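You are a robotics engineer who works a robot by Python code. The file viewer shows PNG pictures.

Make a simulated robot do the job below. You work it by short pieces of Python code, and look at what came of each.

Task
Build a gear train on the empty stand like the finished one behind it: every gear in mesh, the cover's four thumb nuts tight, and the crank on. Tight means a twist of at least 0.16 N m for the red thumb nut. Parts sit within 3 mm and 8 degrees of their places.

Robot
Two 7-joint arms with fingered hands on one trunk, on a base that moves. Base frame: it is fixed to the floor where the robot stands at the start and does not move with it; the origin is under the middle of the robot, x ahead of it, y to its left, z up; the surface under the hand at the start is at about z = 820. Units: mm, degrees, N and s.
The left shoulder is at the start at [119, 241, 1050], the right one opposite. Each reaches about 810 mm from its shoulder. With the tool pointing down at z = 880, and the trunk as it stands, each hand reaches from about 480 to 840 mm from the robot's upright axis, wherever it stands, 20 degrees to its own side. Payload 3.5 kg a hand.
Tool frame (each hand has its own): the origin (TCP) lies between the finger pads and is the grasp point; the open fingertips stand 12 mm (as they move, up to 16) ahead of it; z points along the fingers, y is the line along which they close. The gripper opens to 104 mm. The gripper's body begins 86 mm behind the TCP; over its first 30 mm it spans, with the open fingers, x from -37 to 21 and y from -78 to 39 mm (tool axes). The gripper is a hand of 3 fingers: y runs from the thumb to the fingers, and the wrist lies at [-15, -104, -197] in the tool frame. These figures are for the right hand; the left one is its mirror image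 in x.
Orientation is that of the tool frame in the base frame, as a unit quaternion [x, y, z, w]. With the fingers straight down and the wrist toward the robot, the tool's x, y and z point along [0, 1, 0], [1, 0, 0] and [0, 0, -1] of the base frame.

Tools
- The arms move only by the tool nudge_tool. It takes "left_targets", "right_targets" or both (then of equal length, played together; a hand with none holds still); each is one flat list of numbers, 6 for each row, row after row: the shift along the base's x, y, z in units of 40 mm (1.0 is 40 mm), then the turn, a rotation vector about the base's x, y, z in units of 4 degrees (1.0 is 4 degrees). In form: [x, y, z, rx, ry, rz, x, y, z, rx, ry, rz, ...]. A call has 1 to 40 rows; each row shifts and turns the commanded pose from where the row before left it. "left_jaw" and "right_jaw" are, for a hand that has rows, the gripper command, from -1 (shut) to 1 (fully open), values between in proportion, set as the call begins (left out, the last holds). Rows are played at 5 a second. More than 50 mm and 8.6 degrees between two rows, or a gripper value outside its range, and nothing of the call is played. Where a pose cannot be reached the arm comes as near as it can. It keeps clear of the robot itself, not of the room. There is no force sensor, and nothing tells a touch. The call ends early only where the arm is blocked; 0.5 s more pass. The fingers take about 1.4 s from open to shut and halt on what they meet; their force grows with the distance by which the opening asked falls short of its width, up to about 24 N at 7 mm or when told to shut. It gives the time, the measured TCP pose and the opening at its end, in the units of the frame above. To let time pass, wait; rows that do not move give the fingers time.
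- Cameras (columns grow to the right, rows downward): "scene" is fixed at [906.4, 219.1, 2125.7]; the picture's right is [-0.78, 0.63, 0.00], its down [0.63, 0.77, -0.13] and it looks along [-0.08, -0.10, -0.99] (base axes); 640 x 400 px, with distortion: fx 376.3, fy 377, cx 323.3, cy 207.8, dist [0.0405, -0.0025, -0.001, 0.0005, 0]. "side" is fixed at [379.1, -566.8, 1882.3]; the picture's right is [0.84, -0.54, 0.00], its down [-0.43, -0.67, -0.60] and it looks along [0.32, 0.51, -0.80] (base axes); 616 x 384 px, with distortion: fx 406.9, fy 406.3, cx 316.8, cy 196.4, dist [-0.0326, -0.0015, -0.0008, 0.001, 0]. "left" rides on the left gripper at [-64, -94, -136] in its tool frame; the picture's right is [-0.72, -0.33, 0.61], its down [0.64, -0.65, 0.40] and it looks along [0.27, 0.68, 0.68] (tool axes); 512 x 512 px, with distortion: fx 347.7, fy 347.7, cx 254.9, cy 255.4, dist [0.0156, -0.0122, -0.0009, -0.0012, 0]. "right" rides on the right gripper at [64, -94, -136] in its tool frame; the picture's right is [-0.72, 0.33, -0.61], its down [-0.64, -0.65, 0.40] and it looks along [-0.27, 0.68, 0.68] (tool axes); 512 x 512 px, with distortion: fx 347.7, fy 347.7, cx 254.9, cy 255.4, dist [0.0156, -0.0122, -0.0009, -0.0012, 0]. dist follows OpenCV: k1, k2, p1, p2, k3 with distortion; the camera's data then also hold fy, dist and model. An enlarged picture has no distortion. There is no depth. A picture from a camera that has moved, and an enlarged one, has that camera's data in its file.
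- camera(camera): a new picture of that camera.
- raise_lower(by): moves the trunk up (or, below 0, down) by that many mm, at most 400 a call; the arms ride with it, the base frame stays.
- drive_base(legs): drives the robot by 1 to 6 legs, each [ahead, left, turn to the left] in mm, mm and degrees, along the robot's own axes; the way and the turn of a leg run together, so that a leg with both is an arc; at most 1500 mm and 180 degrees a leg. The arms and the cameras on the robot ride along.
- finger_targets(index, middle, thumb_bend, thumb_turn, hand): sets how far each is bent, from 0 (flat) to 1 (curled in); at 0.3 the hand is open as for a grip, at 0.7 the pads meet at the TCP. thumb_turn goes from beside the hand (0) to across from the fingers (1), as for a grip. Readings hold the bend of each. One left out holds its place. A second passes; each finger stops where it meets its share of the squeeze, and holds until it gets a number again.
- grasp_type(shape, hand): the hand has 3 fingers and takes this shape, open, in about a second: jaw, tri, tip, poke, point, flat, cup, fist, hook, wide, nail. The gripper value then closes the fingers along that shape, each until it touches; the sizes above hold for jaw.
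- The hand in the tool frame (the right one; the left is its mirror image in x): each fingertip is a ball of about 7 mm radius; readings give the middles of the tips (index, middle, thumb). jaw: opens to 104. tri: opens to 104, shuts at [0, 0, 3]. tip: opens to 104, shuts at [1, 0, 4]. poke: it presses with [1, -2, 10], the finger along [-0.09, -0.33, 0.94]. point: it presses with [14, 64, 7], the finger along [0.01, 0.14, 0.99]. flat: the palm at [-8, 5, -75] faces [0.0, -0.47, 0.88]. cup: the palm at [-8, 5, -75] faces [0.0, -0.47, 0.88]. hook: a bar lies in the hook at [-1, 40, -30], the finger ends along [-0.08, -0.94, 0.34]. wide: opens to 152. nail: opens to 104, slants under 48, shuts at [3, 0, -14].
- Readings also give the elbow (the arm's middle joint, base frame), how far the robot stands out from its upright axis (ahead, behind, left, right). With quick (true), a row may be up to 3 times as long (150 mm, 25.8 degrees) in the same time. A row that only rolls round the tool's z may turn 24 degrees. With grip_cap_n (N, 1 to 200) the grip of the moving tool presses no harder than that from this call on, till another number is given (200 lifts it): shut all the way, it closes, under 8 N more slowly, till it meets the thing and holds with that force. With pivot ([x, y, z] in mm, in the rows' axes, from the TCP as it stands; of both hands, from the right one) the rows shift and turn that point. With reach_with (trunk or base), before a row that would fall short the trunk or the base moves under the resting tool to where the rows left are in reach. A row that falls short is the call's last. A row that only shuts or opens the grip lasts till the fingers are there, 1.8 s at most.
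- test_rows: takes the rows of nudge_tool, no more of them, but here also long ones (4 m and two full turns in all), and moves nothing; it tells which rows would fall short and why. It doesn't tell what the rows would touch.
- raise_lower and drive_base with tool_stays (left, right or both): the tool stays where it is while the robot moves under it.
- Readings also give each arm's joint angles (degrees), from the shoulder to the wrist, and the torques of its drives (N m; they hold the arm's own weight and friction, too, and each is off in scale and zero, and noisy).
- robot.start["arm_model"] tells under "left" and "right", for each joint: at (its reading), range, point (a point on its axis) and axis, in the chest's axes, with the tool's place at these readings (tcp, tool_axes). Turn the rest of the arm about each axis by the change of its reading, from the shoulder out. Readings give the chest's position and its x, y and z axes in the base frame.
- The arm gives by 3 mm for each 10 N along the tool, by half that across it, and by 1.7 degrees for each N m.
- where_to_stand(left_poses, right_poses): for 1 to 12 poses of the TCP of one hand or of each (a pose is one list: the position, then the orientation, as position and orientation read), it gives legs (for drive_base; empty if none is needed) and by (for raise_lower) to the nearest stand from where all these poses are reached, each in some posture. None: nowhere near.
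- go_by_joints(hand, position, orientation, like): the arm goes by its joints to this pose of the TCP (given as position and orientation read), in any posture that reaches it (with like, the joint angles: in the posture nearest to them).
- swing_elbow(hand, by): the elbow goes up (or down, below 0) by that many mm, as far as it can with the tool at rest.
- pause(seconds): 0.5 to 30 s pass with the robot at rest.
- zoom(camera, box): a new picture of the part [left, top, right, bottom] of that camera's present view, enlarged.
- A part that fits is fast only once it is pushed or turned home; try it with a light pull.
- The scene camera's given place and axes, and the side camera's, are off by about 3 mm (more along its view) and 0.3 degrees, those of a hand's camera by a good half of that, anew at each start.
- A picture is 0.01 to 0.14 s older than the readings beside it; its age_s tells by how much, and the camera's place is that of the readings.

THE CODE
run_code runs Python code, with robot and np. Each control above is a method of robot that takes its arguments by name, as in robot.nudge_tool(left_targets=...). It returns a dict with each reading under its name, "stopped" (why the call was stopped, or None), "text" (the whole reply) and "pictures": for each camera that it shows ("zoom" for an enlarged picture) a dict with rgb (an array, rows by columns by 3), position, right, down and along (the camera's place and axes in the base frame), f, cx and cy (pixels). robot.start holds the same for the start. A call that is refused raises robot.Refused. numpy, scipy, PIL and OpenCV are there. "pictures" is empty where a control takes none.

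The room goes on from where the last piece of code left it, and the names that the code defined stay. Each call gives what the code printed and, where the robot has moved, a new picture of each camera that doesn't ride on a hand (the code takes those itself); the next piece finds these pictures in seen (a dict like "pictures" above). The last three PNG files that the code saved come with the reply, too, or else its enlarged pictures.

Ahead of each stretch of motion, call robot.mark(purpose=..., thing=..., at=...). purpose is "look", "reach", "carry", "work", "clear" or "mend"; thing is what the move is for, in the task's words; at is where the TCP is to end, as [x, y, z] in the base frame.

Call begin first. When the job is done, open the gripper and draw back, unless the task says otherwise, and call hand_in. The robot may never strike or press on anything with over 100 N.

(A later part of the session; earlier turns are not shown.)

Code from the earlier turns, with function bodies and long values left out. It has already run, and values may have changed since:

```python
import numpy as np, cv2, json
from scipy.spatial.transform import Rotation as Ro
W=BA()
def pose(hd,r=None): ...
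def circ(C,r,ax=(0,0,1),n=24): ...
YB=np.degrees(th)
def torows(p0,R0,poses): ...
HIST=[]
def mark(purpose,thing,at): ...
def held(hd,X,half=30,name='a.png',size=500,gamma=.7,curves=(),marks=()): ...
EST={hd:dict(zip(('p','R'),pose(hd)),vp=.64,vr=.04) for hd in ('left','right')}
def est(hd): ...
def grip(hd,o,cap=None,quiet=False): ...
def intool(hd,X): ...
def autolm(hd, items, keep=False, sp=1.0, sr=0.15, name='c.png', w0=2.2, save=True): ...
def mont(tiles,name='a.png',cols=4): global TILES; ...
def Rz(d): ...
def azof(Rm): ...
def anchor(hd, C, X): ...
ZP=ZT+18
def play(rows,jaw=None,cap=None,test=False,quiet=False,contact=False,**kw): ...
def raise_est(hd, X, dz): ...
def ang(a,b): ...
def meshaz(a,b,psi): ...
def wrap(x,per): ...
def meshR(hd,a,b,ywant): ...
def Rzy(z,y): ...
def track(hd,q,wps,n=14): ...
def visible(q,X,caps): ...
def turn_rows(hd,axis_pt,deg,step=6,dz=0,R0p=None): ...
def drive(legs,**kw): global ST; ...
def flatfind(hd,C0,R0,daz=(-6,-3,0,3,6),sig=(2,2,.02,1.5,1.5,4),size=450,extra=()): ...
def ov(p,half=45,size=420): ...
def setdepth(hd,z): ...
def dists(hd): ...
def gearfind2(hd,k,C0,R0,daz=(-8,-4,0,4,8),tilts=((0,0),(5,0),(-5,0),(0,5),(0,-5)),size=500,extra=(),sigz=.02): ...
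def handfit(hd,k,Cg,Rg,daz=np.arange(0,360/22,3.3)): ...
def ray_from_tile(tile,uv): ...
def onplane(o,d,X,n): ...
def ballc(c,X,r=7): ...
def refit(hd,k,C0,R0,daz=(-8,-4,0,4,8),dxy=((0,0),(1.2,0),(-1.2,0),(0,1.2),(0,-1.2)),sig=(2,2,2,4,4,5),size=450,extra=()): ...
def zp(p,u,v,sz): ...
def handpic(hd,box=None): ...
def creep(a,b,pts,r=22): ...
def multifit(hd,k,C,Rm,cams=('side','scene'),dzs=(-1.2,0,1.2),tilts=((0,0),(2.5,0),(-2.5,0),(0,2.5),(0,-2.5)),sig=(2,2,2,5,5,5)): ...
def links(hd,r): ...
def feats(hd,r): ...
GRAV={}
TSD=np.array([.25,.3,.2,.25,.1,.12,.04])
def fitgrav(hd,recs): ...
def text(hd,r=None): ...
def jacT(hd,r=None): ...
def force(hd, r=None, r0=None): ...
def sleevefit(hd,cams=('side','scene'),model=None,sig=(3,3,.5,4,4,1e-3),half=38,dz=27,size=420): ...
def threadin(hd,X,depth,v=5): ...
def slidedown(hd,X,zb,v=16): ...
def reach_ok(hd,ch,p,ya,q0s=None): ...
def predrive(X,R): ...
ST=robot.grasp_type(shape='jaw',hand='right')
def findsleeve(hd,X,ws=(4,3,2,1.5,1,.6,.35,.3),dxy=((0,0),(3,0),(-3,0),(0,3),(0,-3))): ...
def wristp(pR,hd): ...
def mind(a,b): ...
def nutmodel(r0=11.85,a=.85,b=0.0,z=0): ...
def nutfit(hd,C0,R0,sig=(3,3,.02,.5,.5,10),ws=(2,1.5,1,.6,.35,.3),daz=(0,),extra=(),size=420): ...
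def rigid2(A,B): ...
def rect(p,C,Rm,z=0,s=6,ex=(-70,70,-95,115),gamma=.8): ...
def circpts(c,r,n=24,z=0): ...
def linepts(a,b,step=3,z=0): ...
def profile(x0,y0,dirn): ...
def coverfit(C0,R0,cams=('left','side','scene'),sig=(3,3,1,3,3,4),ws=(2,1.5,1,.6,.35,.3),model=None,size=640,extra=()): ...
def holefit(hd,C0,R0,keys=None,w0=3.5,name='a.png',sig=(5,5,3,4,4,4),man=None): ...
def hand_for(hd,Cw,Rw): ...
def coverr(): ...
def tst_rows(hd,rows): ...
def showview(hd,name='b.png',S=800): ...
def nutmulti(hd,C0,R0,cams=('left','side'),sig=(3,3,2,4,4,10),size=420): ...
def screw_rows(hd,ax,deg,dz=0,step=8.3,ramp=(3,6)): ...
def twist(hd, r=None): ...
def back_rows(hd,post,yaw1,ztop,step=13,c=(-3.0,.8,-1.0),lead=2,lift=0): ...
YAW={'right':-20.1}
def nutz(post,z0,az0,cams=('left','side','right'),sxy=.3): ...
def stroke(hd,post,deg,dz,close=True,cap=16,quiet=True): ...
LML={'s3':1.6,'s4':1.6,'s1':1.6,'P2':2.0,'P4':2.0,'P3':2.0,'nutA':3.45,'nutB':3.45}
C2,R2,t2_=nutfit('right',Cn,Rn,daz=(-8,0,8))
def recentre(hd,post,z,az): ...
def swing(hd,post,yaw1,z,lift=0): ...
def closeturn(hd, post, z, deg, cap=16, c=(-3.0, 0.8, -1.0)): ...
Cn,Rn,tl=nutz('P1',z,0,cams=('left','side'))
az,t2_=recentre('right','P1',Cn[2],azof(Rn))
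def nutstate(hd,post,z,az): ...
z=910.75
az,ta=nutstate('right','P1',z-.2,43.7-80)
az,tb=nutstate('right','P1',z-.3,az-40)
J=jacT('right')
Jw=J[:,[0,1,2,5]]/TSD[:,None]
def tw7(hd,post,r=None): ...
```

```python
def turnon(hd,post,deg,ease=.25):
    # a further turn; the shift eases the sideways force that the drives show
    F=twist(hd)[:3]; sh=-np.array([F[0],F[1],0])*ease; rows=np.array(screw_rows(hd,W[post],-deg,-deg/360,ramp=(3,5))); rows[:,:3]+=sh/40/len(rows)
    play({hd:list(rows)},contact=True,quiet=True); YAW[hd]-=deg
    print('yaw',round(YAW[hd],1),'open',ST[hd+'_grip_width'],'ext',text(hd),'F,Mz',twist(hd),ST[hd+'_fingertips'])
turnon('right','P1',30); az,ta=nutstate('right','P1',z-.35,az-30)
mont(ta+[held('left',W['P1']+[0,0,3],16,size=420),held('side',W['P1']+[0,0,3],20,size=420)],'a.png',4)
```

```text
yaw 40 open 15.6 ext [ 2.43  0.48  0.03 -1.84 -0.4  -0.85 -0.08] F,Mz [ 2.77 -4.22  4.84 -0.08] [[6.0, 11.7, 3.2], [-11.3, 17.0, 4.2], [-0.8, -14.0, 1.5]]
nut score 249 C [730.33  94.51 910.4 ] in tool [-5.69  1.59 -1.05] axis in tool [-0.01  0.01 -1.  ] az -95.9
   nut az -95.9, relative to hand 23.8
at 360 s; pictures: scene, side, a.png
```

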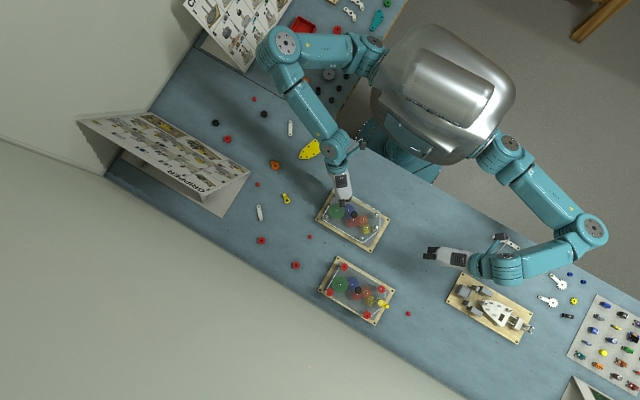

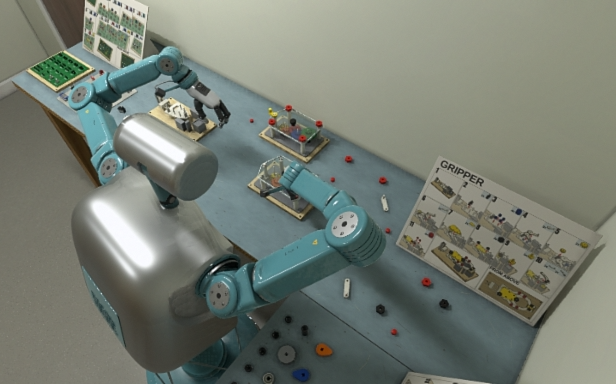

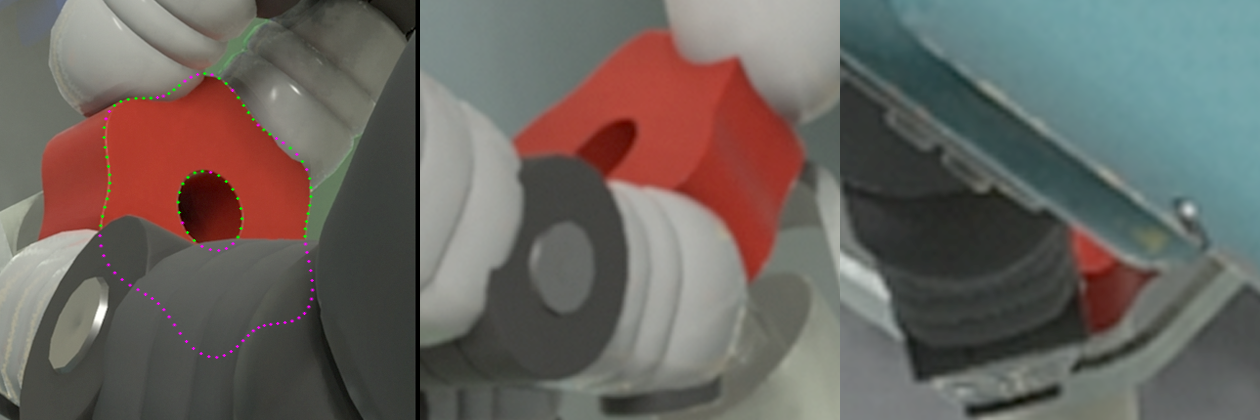

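```python
def turnon(hd,post,deg,sh=(0,0,0)):
    rows=np.array(screw_rows(hd,W[post],-deg,-deg/360,ramp=(3,5))); R=est(hd)[1]; rows[:,:3]+=(Rz(-deg/2)@R@np.array(sh,float))/40/len(rows)
    play({hd:list(rows)},contact=True,quiet=True); YAW[hd]-=deg
    print('yaw',round(YAW[hd],1),'open',ST[hd+'_grip_width'],'ext',text(hd),'F,Mz',twist(hd),ST[hd+'_fingertips'])
turnon('right','P1',40,(-1.5,0,0)); az,ta=nutstate('right','P1',z-.45,az-40)
mont(ta+[held('left',W['P1']+[0,0,3],16,size=420),held('side',W['P1']+[0,0,3],20,size=420)],'a.png',4)
```

```text
yaw 0 open 15.6 ext [ 2.71  1.08 -1.75 -0.14  0.07 -2.1  -0.2 ] F,Mz [ 1.28 -9.67  6.33 -0.11] [[6.0, 11.7, 3.2], [-11.5, 16.1, 4.3], [-0.3, -13.6, 2.5]]
nut score 248 C [729.91  92.98 910.3 ] in tool [-5.03  1.35 -1.06] axis in tool [-0.01  0.01 -1.  ] az -137.4
   nut az -137.4, relative to hand 22.3
at 362 s; pictures: scene, side, a.png
```

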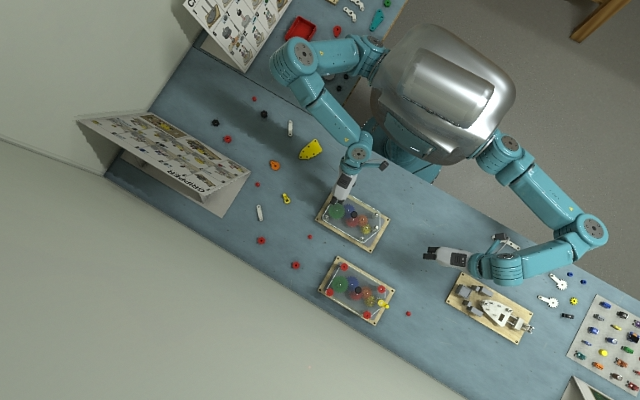

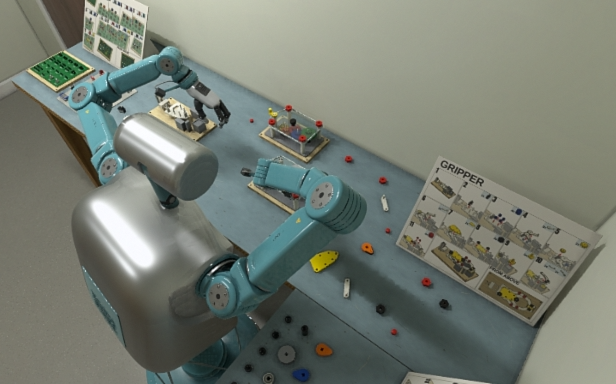

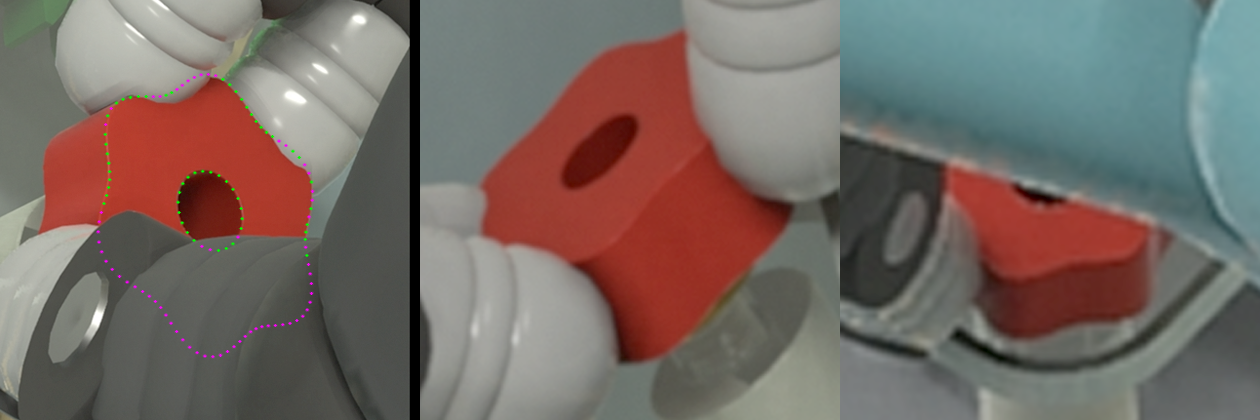

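```python
def turnon(hd,post,deg,sh=(0,0,0)):
    rows=np.array(screw_rows(hd,W[post],-deg,-deg/360,ramp=(3,5))); rows[:,:3]+=np.array(sh,float)/40/len(rows)
    play({hd:list(rows)},contact=True,quiet=True); YAW[hd]-=deg
    print('yaw',round(YAW[hd],1),'open',ST[hd+'_grip_width'],'ext',text(hd),'F,Mz',twist(hd),ST[hd+'_fingertips'])
turnon('right','P1',45,(0,2.0,-.8)); az,ta=nutstate('right','P1',z-.5,az-45)
mont(ta+[held('left',W['P1']+[0,0,3],16,size=420),held('side',W['P1']+[0,0,3],20,size=420)],'a.png',4)
```

```text
yaw -45 open 15.6 ext [-0.16 -0.97 -0.18  1.3   0.75 -0.42 -0.12] F,Mz [-3.33 -2.6   0.63 -0.02] [[6.0, 11.7, 3.2], [-11.5, 16.1, 4.3], [1.3, -13.8, 2.4]]
nut score 205 C [727.86  95.24 910.25] in tool [-4.57  1.15 -1.93] axis in tool [-0.  0. -1.] az 179.8
   nut az 179.8, relative to hand 24.5
at 364 s; pictures: scene, side, a.png
```

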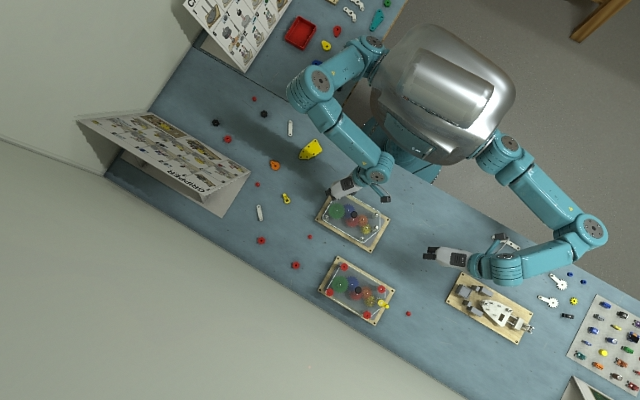

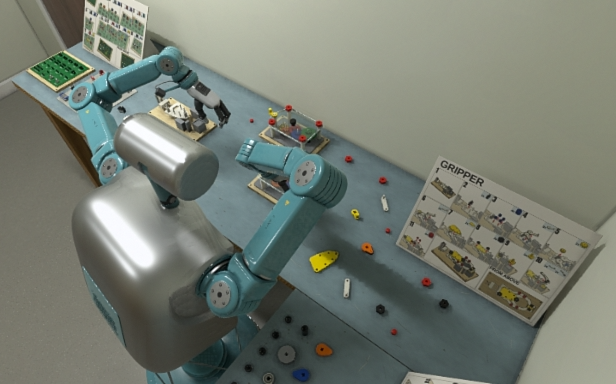

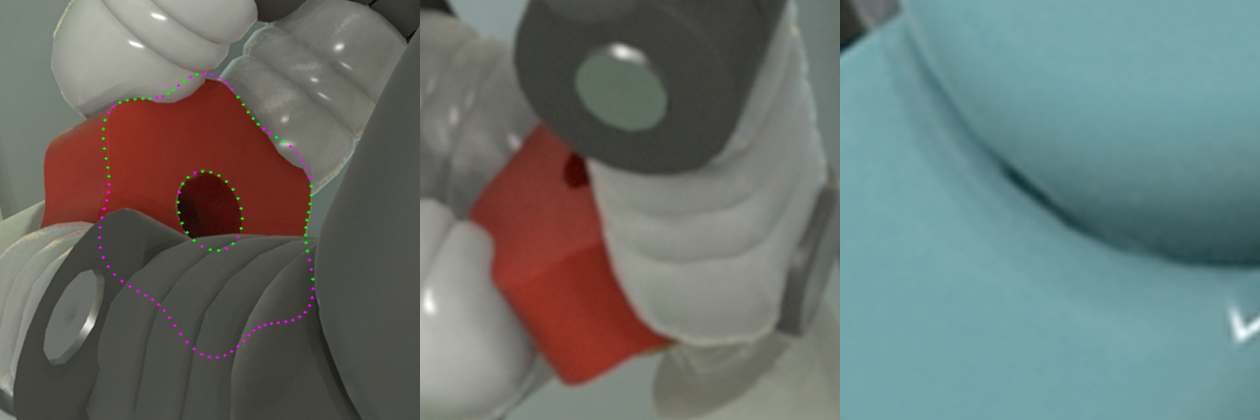

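```python
swing('right','P1',156,910.2)
d=autolm('left',LML,sr=.15,save=False)
Cn,Rn,tl=nutz('P1',910.2,0,cams=('left','side')); az,t2_=recentre('right','P1',Cn[2],azof(Rn))
mont(tl+t2_+[held('left',W['P1']-[0,0,4],12,size=420,curves=[circ(np.array([*W['P1'][:2],z_]),3.75,n=30) for z_ in (ZP+55+5.0,)])],'a.png',4); print(text('right'),twist('right'))
```

```text
pnp left shift [ 0.06  0.1  -0.62 -0.05 -0.02  0.07] sd [0.15 0.18 0.3  0.04 0.03 0.02] res mm 0.97 -> p [629.42 434.14 982.91] yaw -69.70 tilt 0.29
P1 nut top z 910.30 xy off [0.13 0.26] az 55.9 tilt [0. 0.] 605
nut score 470 C [728.8   94.33 910.3 ] in tool [-2.42  0.68  0.24] axis in tool [-0.01  0.02 -1.  ] az -3.8
anchor right [-0.21  1.01  0.  ]
[ 0.08  0.45  0.28  0.05  0.03 -0.19 -0.05] [ 0.19 -0.62  0.81  0.08]
at 369 s; pictures: scene, side, a.png
```

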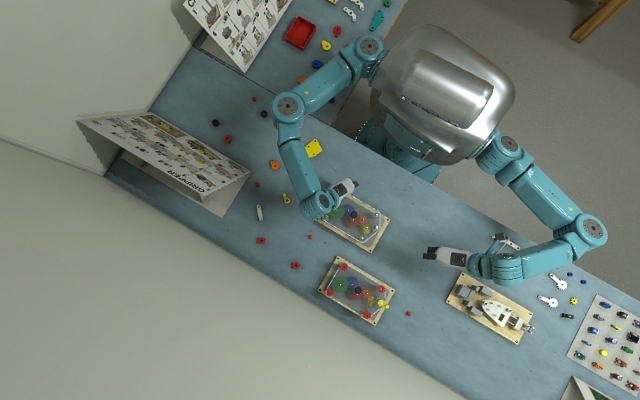

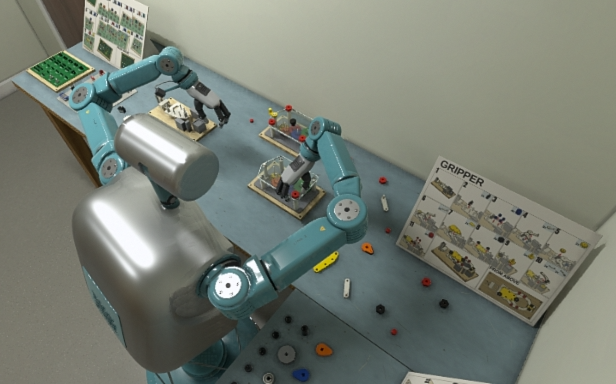

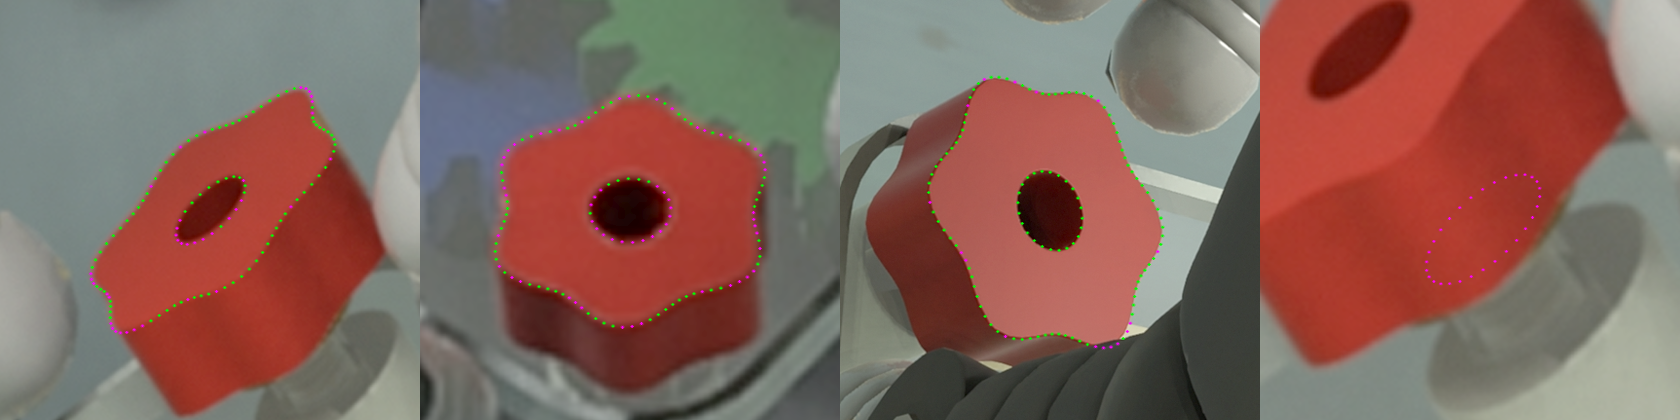

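```python
W['N1']=np.array([*W['P1'][:2],910.25])
d=autolm('right',{'s1':1.6,'green':1.4,'blue':1.4,'P3':2.0,'yellow':1.4,'N1':3.45},sr=.15)
print(intool('right',W['N1']))
closeturn('right','P1',910.25,60,cap=24,c=(-2.5,.8,-1.3)); az,ta=nutstate('right','P1',910.15,56-60)
mont(ta+[held('left',W['P1']+[0,0,3],16,size=420),held('side',W['P1']+[0,0,3],20,size=420)],'a.png',4); print(ST['right_fingertips'])
```

```text
pnp right shift [-0.27  0.25 -0.62 -0.01  0.13 -0.05] sd [0.33 0.25 0.53 0.12 0.12 0.15] res mm 0.05 -> p [728.84  93.13 909.92] yaw 155.91 tilt 0.18
[-2.19  0.4  -0.32]
yaw 96 open 18.6 ext [-0.06 -1.19  1.35 -0.13  0.4   0.49  0.  ] F,Mz [-0.99  3.12  1.3   0.04]
nut score 283 C [729.07  96.34 910.15] in tool [-3.38  1.49 -1.36] axis in tool [-0.01  0.01 -1.  ] az -2.2
   nut az -2.2, relative to hand 1.6
[[5.6, 13.7, 2.9], [-10.6, 17.1, 2.4], [0.4, -14.8, 2.0]]
at 372 s; pictures: scene, side, c.png, a.png
```

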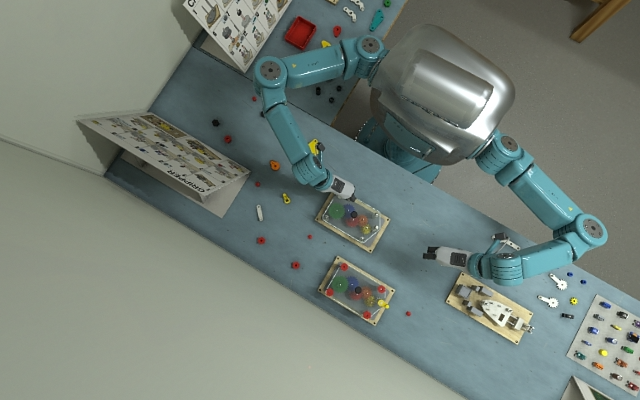

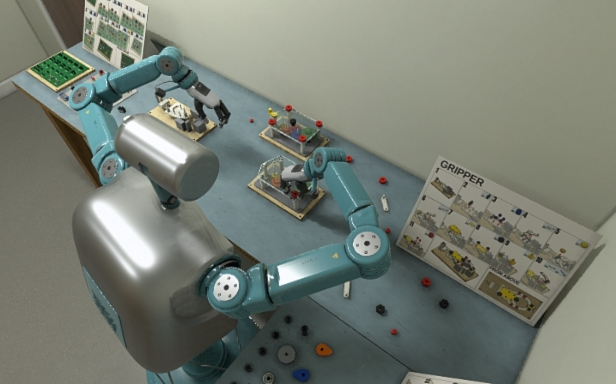

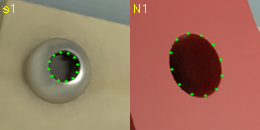

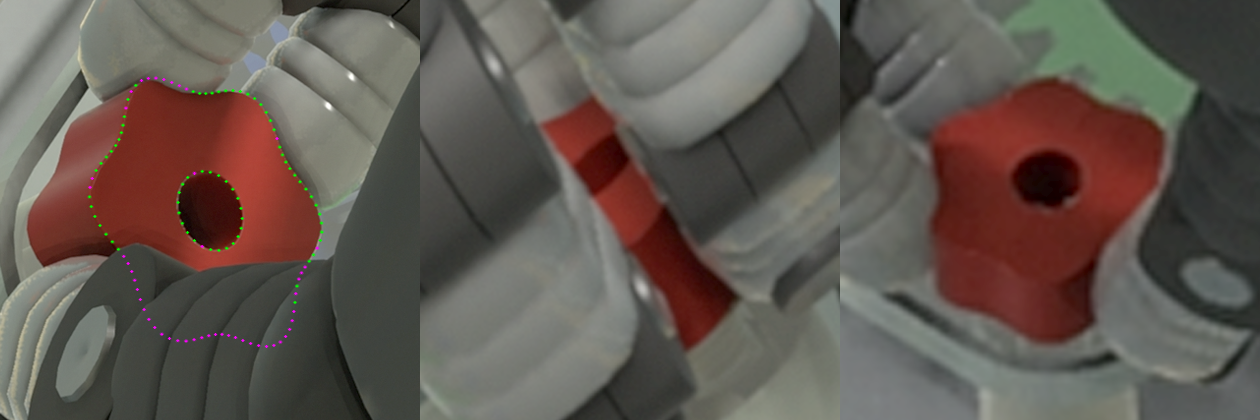

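```python
turnon('right','P1',25,(0,0,0)); az,ta=nutstate('right','P1',910.1,az-25)
mont(ta+[held('left',W['P1']+[0,0,3],16,size=420),held('side',W['P1']+[0,0,3],20,size=420)],'a.png',4)
```

```text
yaw 71 open 17.9 ext [ 0.76  0.95  1.1  -1.48 -0.26  0.35 -0.08] F,Mz [2.41 0.21 2.48 0.  ] [[6.4, 14.0, 3.2], [-10.6, 17.1, 2.4], [0.4, -14.8, 2.0]]
nut score 295 C [728.81  96.41 910.1 ] in tool [-2.74  1.87 -1.38] axis in tool [-0.01  0.02 -1.  ] az -24.6
   nut az -24.6, relative to hand 4.1
at 374 s; pictures: scene, side, a.png
```

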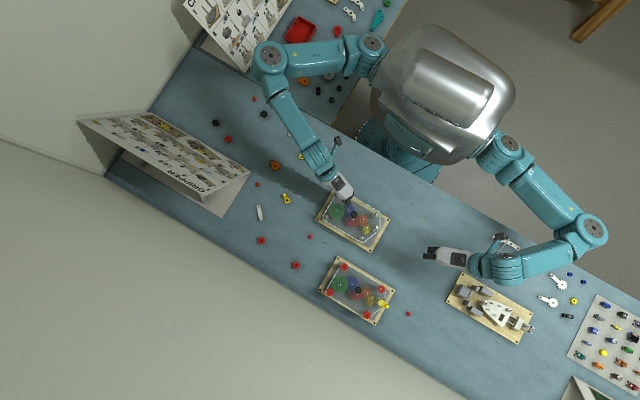

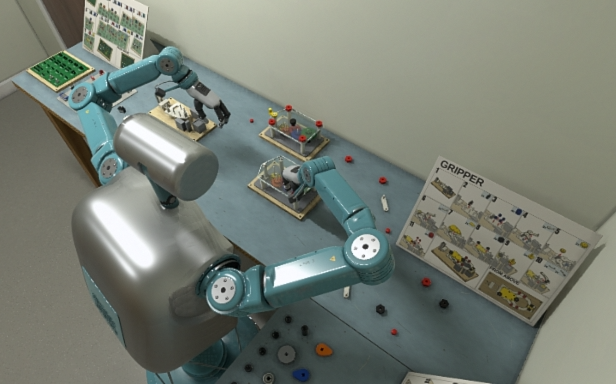

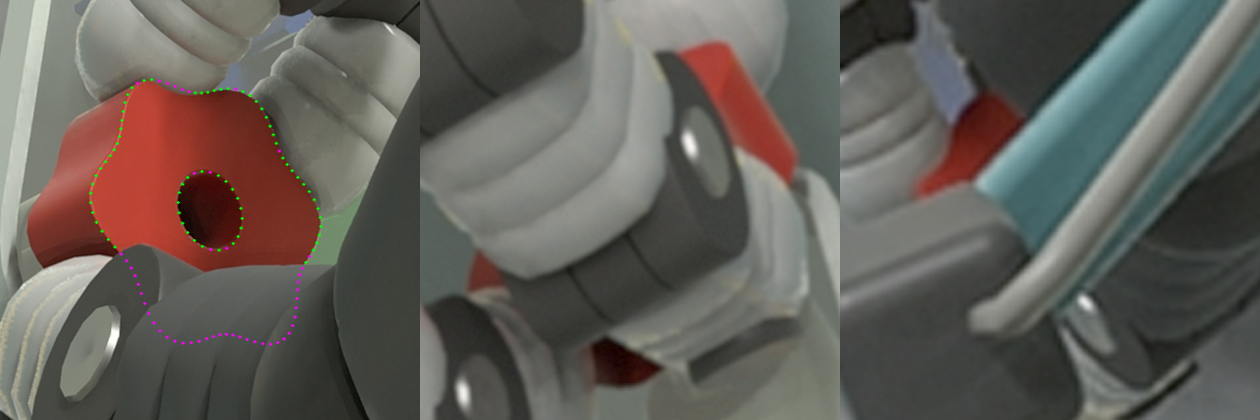

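```python
ts=[]
for i in range(3):
    az0=az; turnon('right','P1',40,(0,.5*(i>0),0)); az,ta=nutstate('right','P1',910.0-.1*i,az-40); ts+=ta
    moved=40-wrap(az-(az0-40),60); print('   nut turned',round(moved,1))
    if moved<33 or twist('right')[3]<-.2: break
mont(ts+[held('left',W['P1']+[0,0,3],16,size=420)],'a.png',4)
```

```text
yaw 31 open 17.5 ext [ 2.86  0.51  0.75 -2.25 -0.5  -0.59 -0.07] F,Mz [ 2.81 -2.81  5.83 -0.04] [[5.9, 14.0, 2.9], [-12.5, 16.2, 3.3], [1.3, -13.7, 2.1]]
nut score 278 C [728.74  96.24 910.  ] in tool [-2.05  1.6  -1.39] axis in tool [-0.02  0.02 -1.  ] az -67.5
   nut az -67.5, relative to hand 1.2
   nut turned 42.9
yaw -9 open 17.4 ext [ 2.12  0.53 -0.25 -2.41 -0.45 -1.03 -0.01] F,Mz [ 3.59 -2.36  4.09 -0.07] [[5.9, 14.0, 2.9], [-12.5, 16.2, 3.3], [0.1, -14.7, 2.5]]
nut score 275 C [729.06  95.86 909.9 ] in tool [-2.57  1.27 -1.41] axis in tool [-0.    0.02 -1.  ] az -105.3
   nut az -105.3, relative to hand 3.5
   nut turned 37.7
yaw -49 open 16.7 ext [ 2.44  0.91 -0.73 -1.49 -0.2  -1.35 -0.01] F,Mz [ 1.72 -4.2   5.66 -0.03] [[7.6, 13.5, 2.5], [-12.5, 16.2, 3.3], [0.1, -14.7, 2.5]]
nut score 266 C [729.1   96.09 909.8 ] in tool [-2.52  1.04 -1.42] axis in tool [-0.01  0.03 -1.  ] az -144.8
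   nut az -144.8, relative to hand 3.9
   nut turned 39.6
at 379 s; pictures: scene, side, a.png
```

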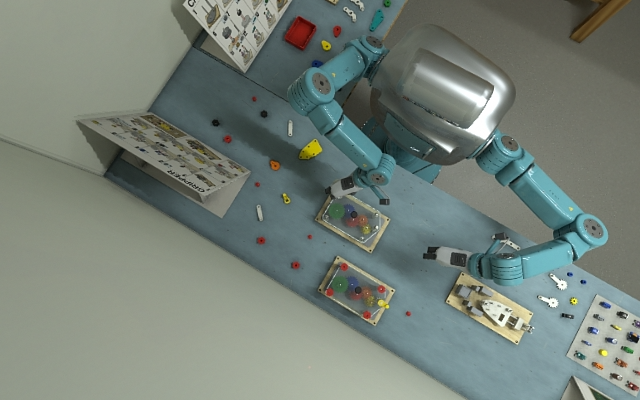

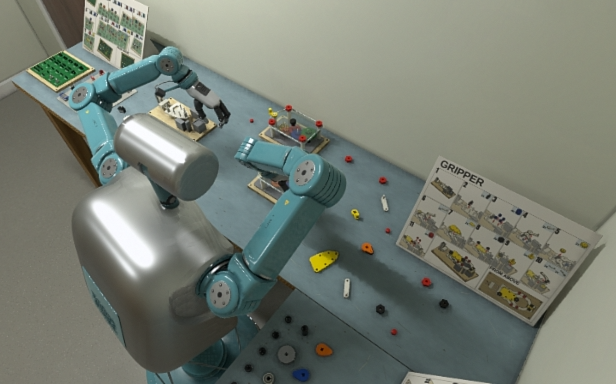

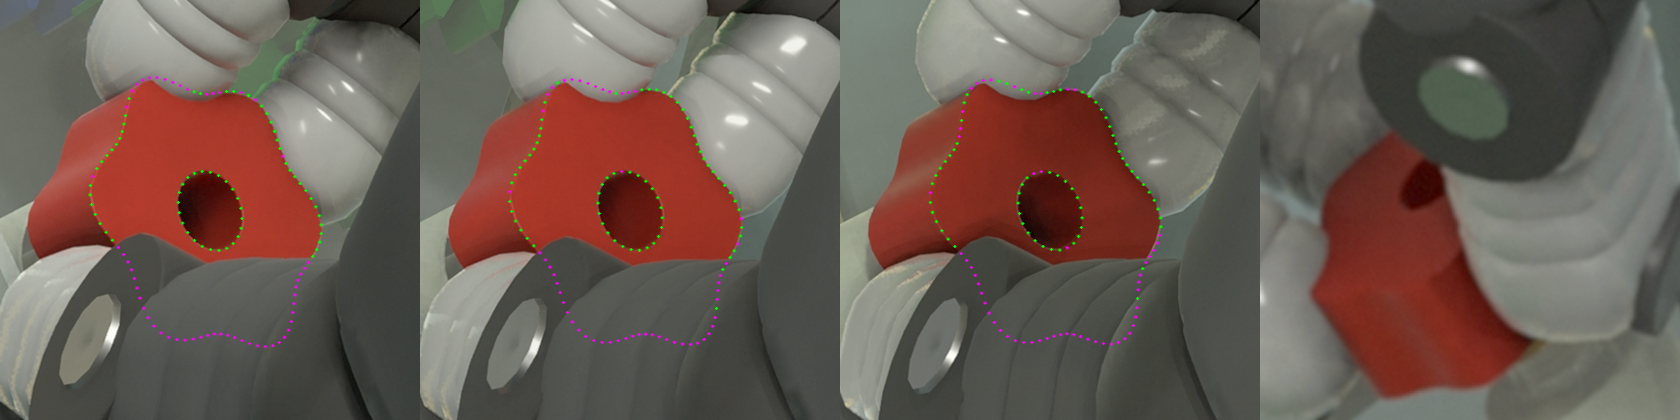

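```python
swing('right','P1',188,909.9)
d=autolm('left',{k:v for k,v in LML.items() if k[:3]!='nut'},sr=.15)
Cn,Rn,tl=nutz('P1',909.9,0,cams=('left','side')); az,t2_=recentre('right','P1',Cn[2],azof(Rn))
mont(tl+t2_+[held('left',W['P1']-[0,0,4],12,size=420)],'a.png',4); print(text('right'),twist('right'))
ts=[held('left',W['mN1']-[0,0,12],14,size=420),held('side',W['mN1']-[0,0,12],20,size=420),held('side',W['P1']-[0,0,4],20,size=420)]; mont(ts,'b.png',3)
```

```text
!! off [ 0.09 -1.18  3.9 ]
pnp left shift [-0.27 -0.13  1.96  0.13  0.2  -0.08] sd [0.24 0.18 0.31 0.04 0.06 0.03] res mm 0.33 -> p [629.15 434.01 984.87] yaw -69.79 tilt 0.07
P1 nut top z 909.74 xy off [-0.13  0.38] az 35.0 tilt [-0. -0.] 537
nut score 484 C [728.9   94.47 909.74] in tool [-3.92  0.35  1.65] axis in tool [-0.01  0.   -1.  ] az 35.6
anchor right [-0.31  0.87 -0.  ]
[-0.5  -0.56 -0.06  0.03  0.01  0.05  0.04] [-0.63  0.16 -0.95 -0.06]
at 385 s; pictures: scene, side, c.png, a.png, b.png
```

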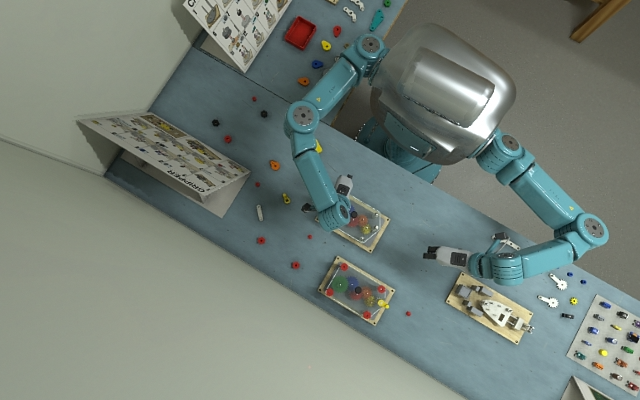

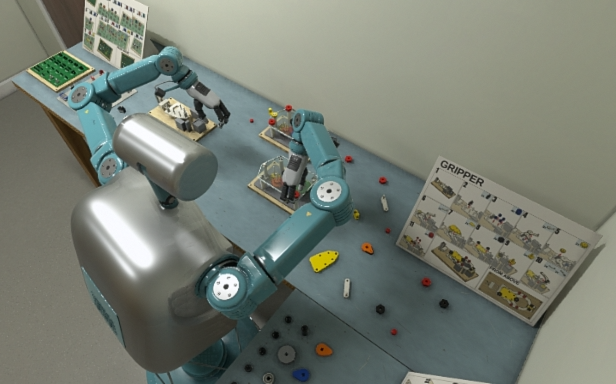

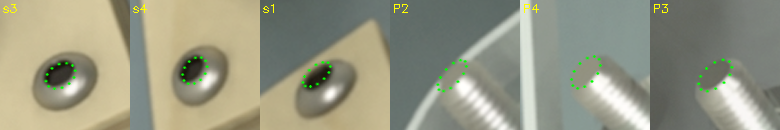

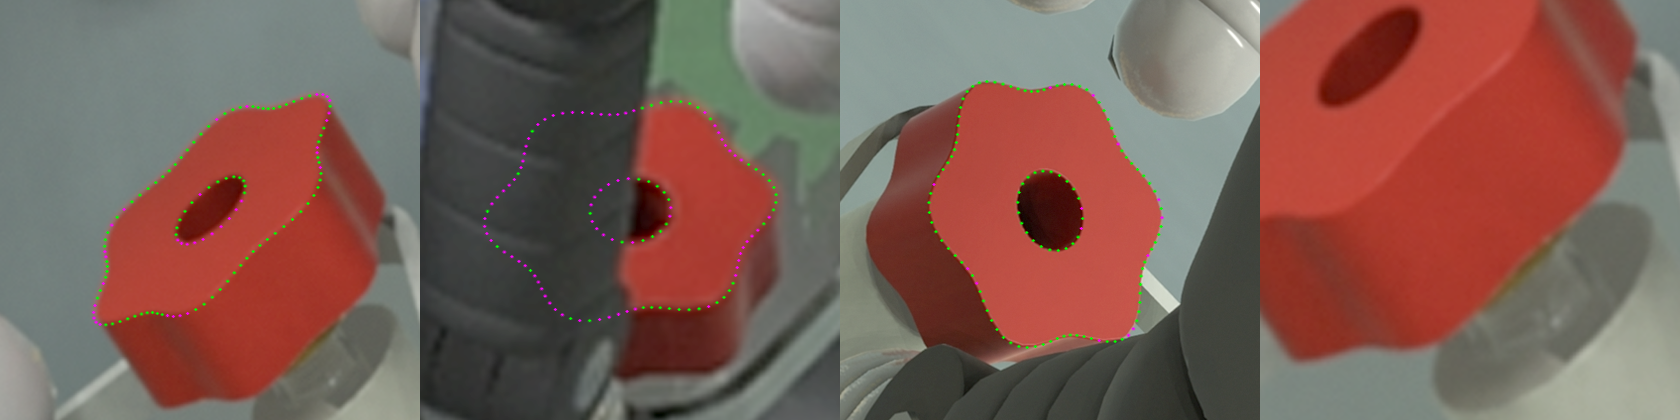

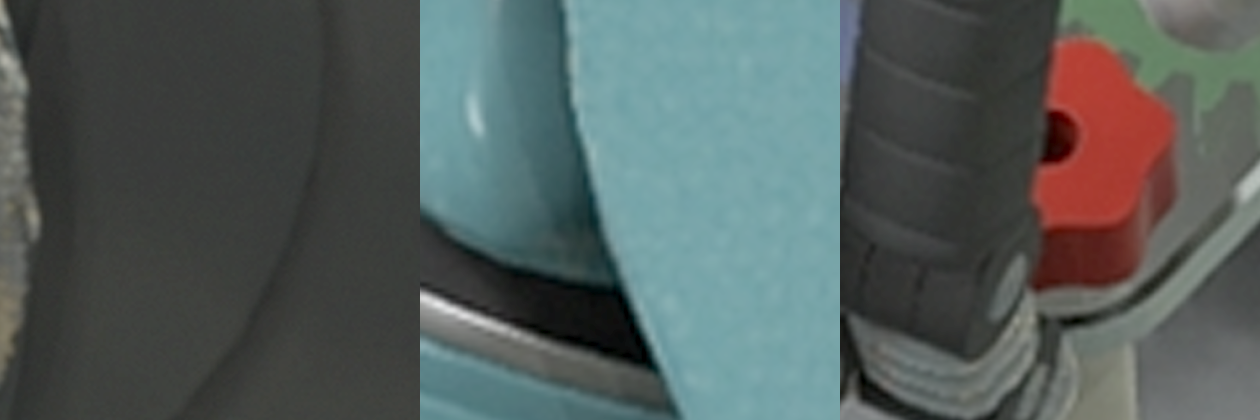

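```python
W['N1']=np.array([*W['P1'][:2],909.72]); showview('right','b.png')
d=autolm('right',{'s1':1.6,'green':1.4,'blue':1.4,'P3':2.0,'yellow':1.4,'N1':3.45,'s3':1.6},sr=.15,sp=2)
print(intool('right',W['N1']),pose('right')[0]-est('right')[0])
```

```text
pnp right shift [-0.29  0.03 -0.43  0.02  0.11 -0.03] sd [0.12 0.08 0.17 0.06 0.09 0.05] res mm 0.1 -> p [730.48  92.09 910.95] yaw -171.73 tilt 0.20
[-3.75  0.11  1.24] [ 0.32 -0.19  1.85]
at 385 s; pictures: b.png, c.png
```

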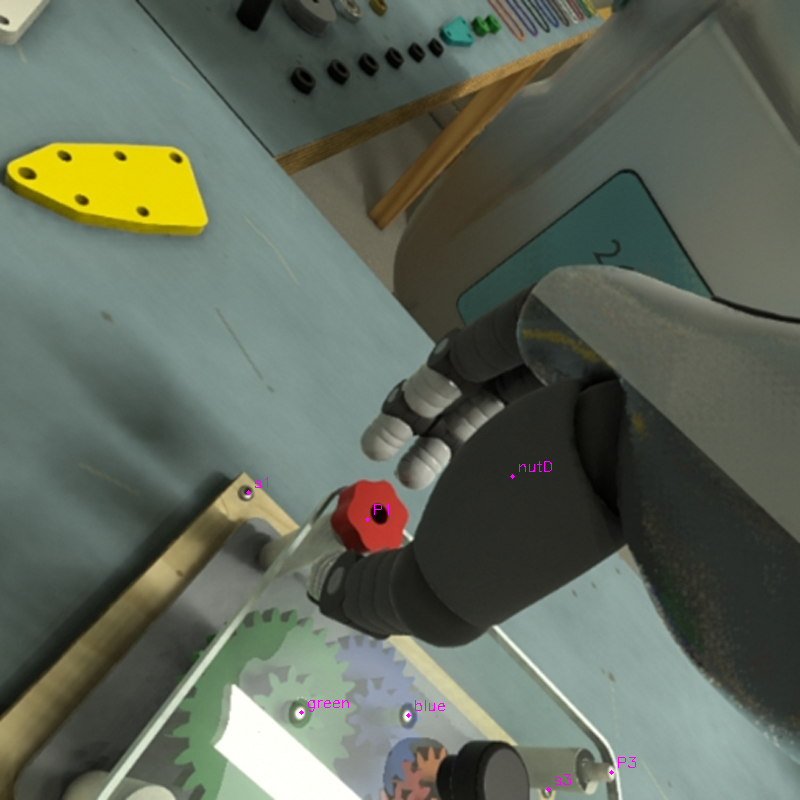

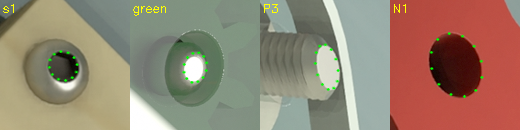

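```python
YAW['right']=188.3
p,R=est('right'); a=W['N1']-R@np.array([-2.5,.8,-1.0]); play({'right':torows(p,R,[(a,R)])},quiet=True)
closeturn('right','P1',909.72,100,cap=24,c=(-2.5,.8,-1.0)); az0=35.3; az,ta=nutstate('right','P1',909.45,az0-100)
print('nut turned',100-wrap(az-(az0-100),60),ST['right_fingertips'])
mont(ta+[held('left',W['P1']+[0,0,3],16,size=420),held('side',W['P1']+[0,0,3],20,size=420)],'a.png',4)
```

```text
yaw 88.3 open 6.3 ext [ 1.89  4.2  -0.94 -5.58 -1.6   0.73 -0.41] F,Mz [11.97 -2.67  1.37 -0.12]
nut score 0 C [728.59  95.34 909.45] in tool [-2.5   0.8  -1.01] axis in tool [-0. -0. -1.] az -76.7
   nut az -76.7, relative to hand -5.3
nut turned 112.00000000000001 [[6.9, 5.0, 2.6], [-11.2, 11.4, 3.2], [8.7, -0.2, -1.1]]
at 390 s; pictures: scene, side, a.png
```

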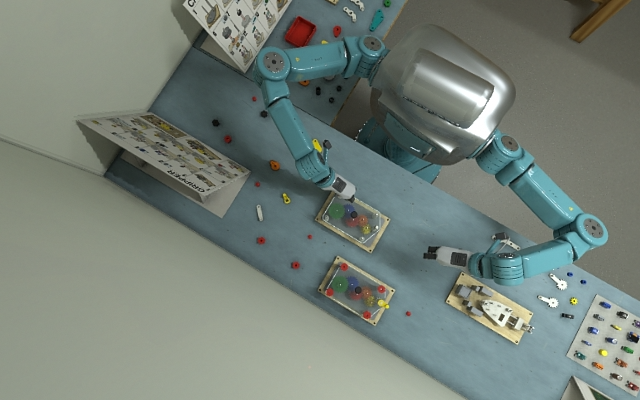

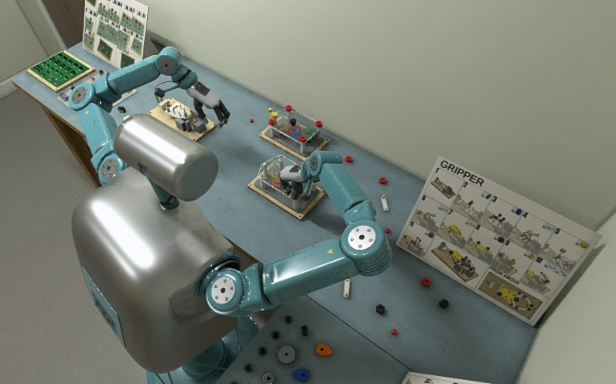

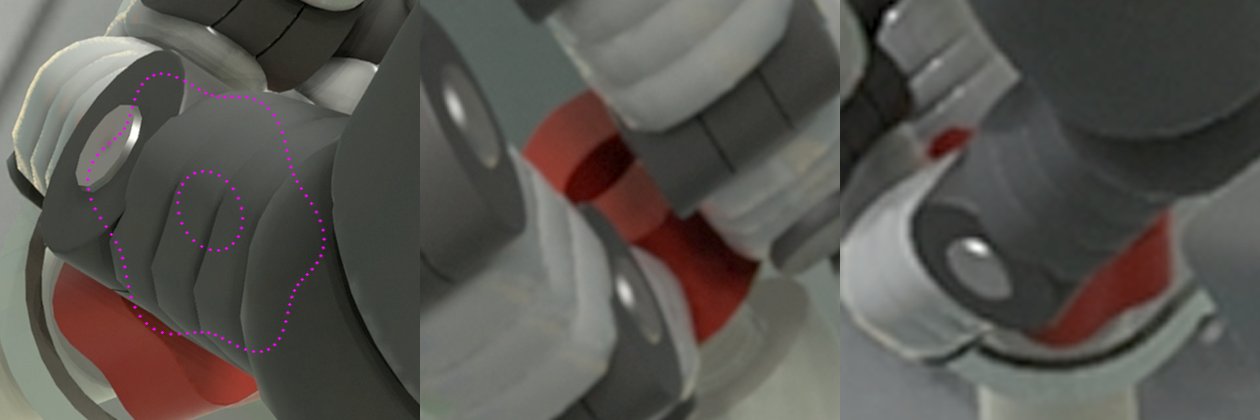

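```python
print(pose('right')[0]-est('right')[0], np.degrees(Ro.from_matrix(pose('right')[1]@est('right')[1].T).as_rotvec()))
mark('mend','thumb nut',est('right')[0])
play({'right':[np.zeros(6)]},{'right':36},contact=True)
d=autolm('left',{k:v for k,v in LML.items() if k[:3]!='nut'},sr=.15,save=False)
Cn,Rn,tl=nutz('P1',909.5,0,cams=('left','side')); C2,R2,t2_=nutfit('right',Cn,Rn,daz=(-20,-10,0,10,20))
mont(tl+t2_+[held('left',W['P1']-[0,0,4],12,size=420)],'a.png',4); print(text('right'),twist('right'))
```

```text
[-4.67  1.91  2.36] [-0.03  0.64  0.24]
right t=391.3 est [726.47  93.79 908.44] nt [ 714.03 -163.46] yaw 88.3 reading-pred [1.33 0.51 1.46] [0.04 0.19 0.01] open 35.4 tips [[6.1, 25.1, 3.3], [-11.4, 25.0, 3.9], [-0.7, -27.1, 3.6]] 
   q [129.3, 36.9, -108.0, 108.2, 128.8, -50.0, -38.8] tau [8.77, -1.86, 7.08, -1.51, 0.25, 0.43, 0.04] elbow [ 560. -490. 1144.] 
pnp left shift [ 1.17 -0.17  1.92  0.01  0.09 -0.  ] sd [0.27 0.19 0.33 0.04 0.06 0.04] res mm 0.71 -> p [630.32 433.84 986.79] yaw -69.79 tilt 0.04
P1 nut top z 909.86 xy off [-0.02  0.09] az 44.5 tilt [0.   0.01] 253
nut score 473 C [727.35  95.22 909.86] in tool [-1.29  1.08 -1.42] axis in tool [-0.01  0.01 -1.  ] az -15.2
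[ 0.02 -1.05 -0.2  -0.01 -0.04 -0.1  -0.03] [-0.24  0.58 -0.78  0.05]
at 391 s; pictures: scene, side, a.png
```

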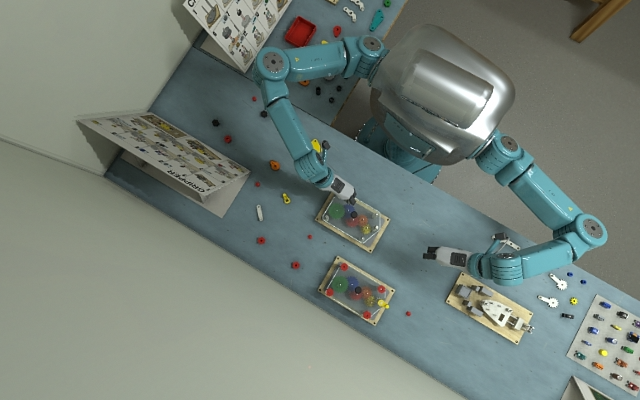

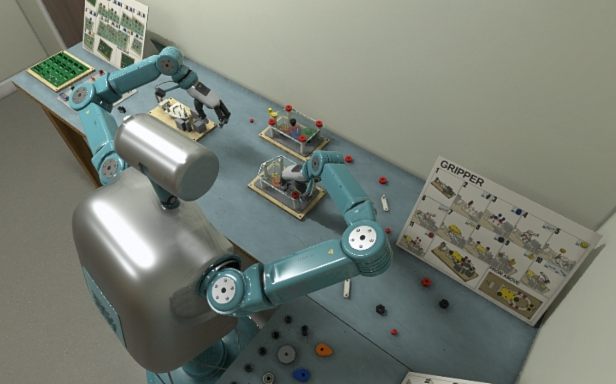

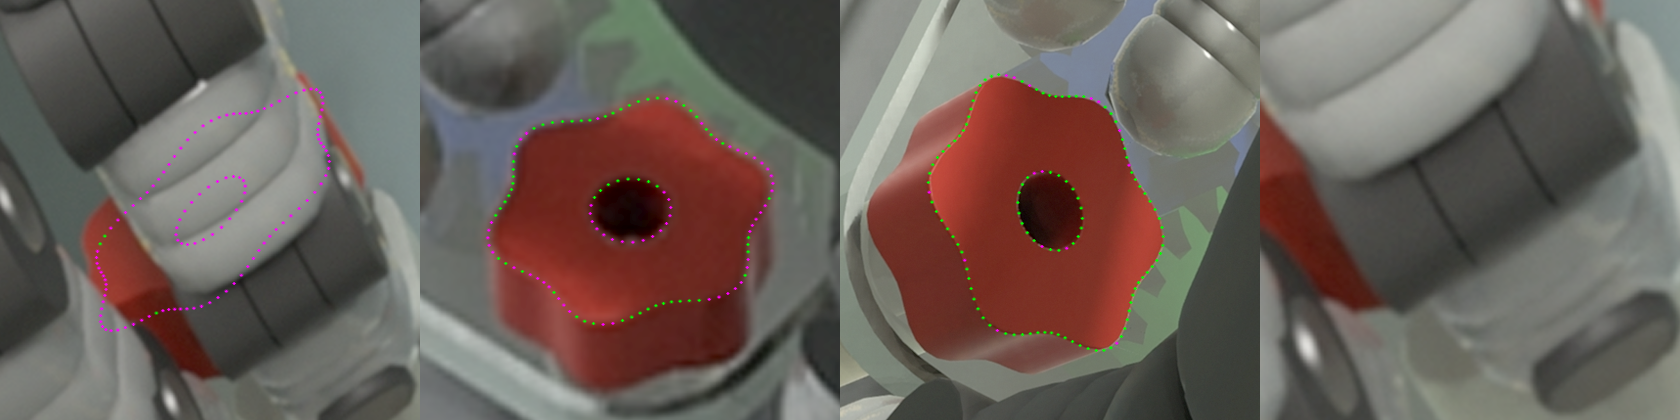

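```python
anchor('right',C2,np.array([*W['P1'][:2],C2[2]])); r_free=ST
mark('work','thumb nut',est('right')[0])
grip('right',11,20,quiet=True); print('closed',text('right'),twist('right'),ST['right_fingertips']); az,ta=nutstate('right','P1',909.6,44.6); ts=list(ta)
for i in range(2):
    az0=az; turnon('right','P1',8); az,ta=nutstate('right','P1',909.6,az-16); ts+=ta; print('   nut turned',round(-wrap(az-az0,60),1))
mont(ts,'a.png',4)
```

```text
anchor right [1.24 0.12 0.  ]
closed [ 0.19 -1.1   0.56 -0.29  0.11  0.28  0.  ] [-0.17  2.11  0.2   0.02] [[6.4, 14.6, 3.1], [-10.5, 15.0, 3.9], [0.4, -14.9, 2.9]]
nut score 295 C [728.97  96.36 909.6 ] in tool [-1.97  2.14 -1.22] axis in tool [-0.01  0.   -1.  ] az 45.2
   nut az 45.2, relative to hand -3.3
yaw 80.3 open 17.1 ext [-0.22 -0.64  0.43  0.01  0.12  0.39 -0.02] F,Mz [-0.23  2.49 -0.52  0.04] [[5.8, 14.7, 4.3], [-11.0, 15.4, 3.5], [-1.1, -15.2, 3.3]]
nut score 324 C [729.5   96.18 909.6 ] in tool [-2.34  1.96 -1.24] axis in tool [-0.01 -0.   -1.  ] az 43.1
   nut az 43.1, relative to hand 2.5
   nut turned 2.1
yaw 72.3 open 16.6 ext [-0.5  -1.52  0.08 -0.63  0.07  0.34  0.06] F,Mz [ 0.39  3.55 -2.17 -0.08] [[5.8, 14.7, 4.3], [-11.0, 15.4, 3.5], [-0.2, -15.0, 2.7]]
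nut score 292 C [729.45  96.51 909.6 ] in tool [-2.2   2.43 -1.26] axis in tool [-0.    0.01 -1.  ] az 33.6
   nut az 33.6, relative to hand 1.0
   nut turned 9.5
at 394 s; pictures: scene, side, a.png
```

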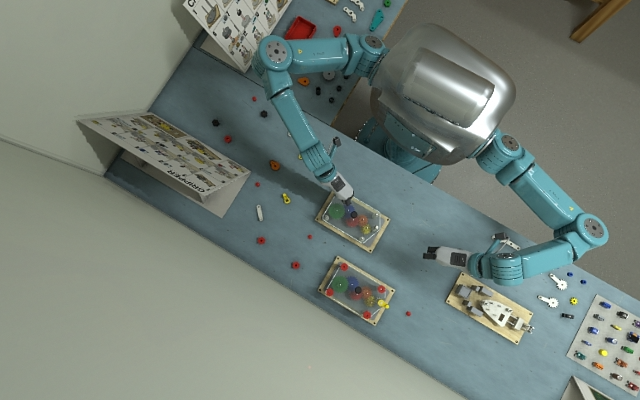

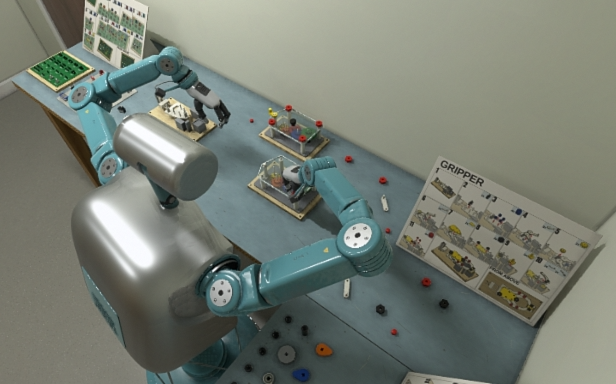

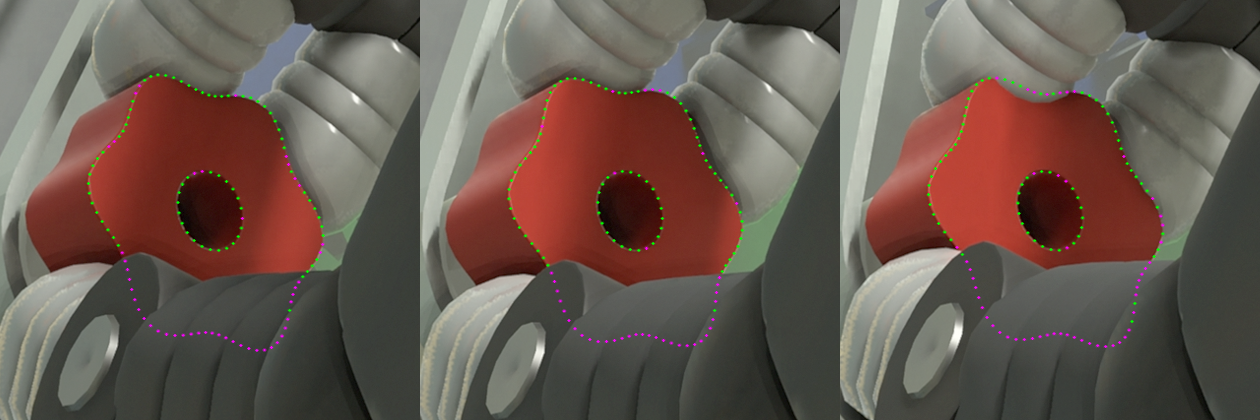

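```python
import inspect
print(ST['right_grip_width'], ST['right_fingertips'], YAW, az, twist('right'))
print(est('right'))
autolm('left',LML if isinstance(LML,dict) else LML(),save=True)
C,Rm,tl=nutz('P1',909.5,az)
mont(tl,'a.png',3)
```

```text
16.6 [[5.8, 14.7, 4.3], [-11.0, 15.4, 3.5], [-0.2, -15.0, 2.7]] {'right': 72.30000000000001} 33.558387344361016 [ 0.39  3.55 -2.17 -0.08]
(array([727.36,  93.99, 908.34]), array([[-1.  , -0.04,  0.  ],
       [-0.04,  1.  , -0.  ],
       [-0.  , -0.  , -1.  ]]))
pnp left shift [-0.33  0.09  0.34 -0.01  0.1   0.05] sd [0.18 0.2  0.26 0.04 0.03 0.02] res mm 0.79 -> p [629.98 433.93 987.12] yaw -69.74 tilt 0.13
P1 nut top z 910.76 xy off [0.47 0.27] az 32.9 tilt [-0.    0.02] 359
at 394 s; pictures: c.png, a.png
```

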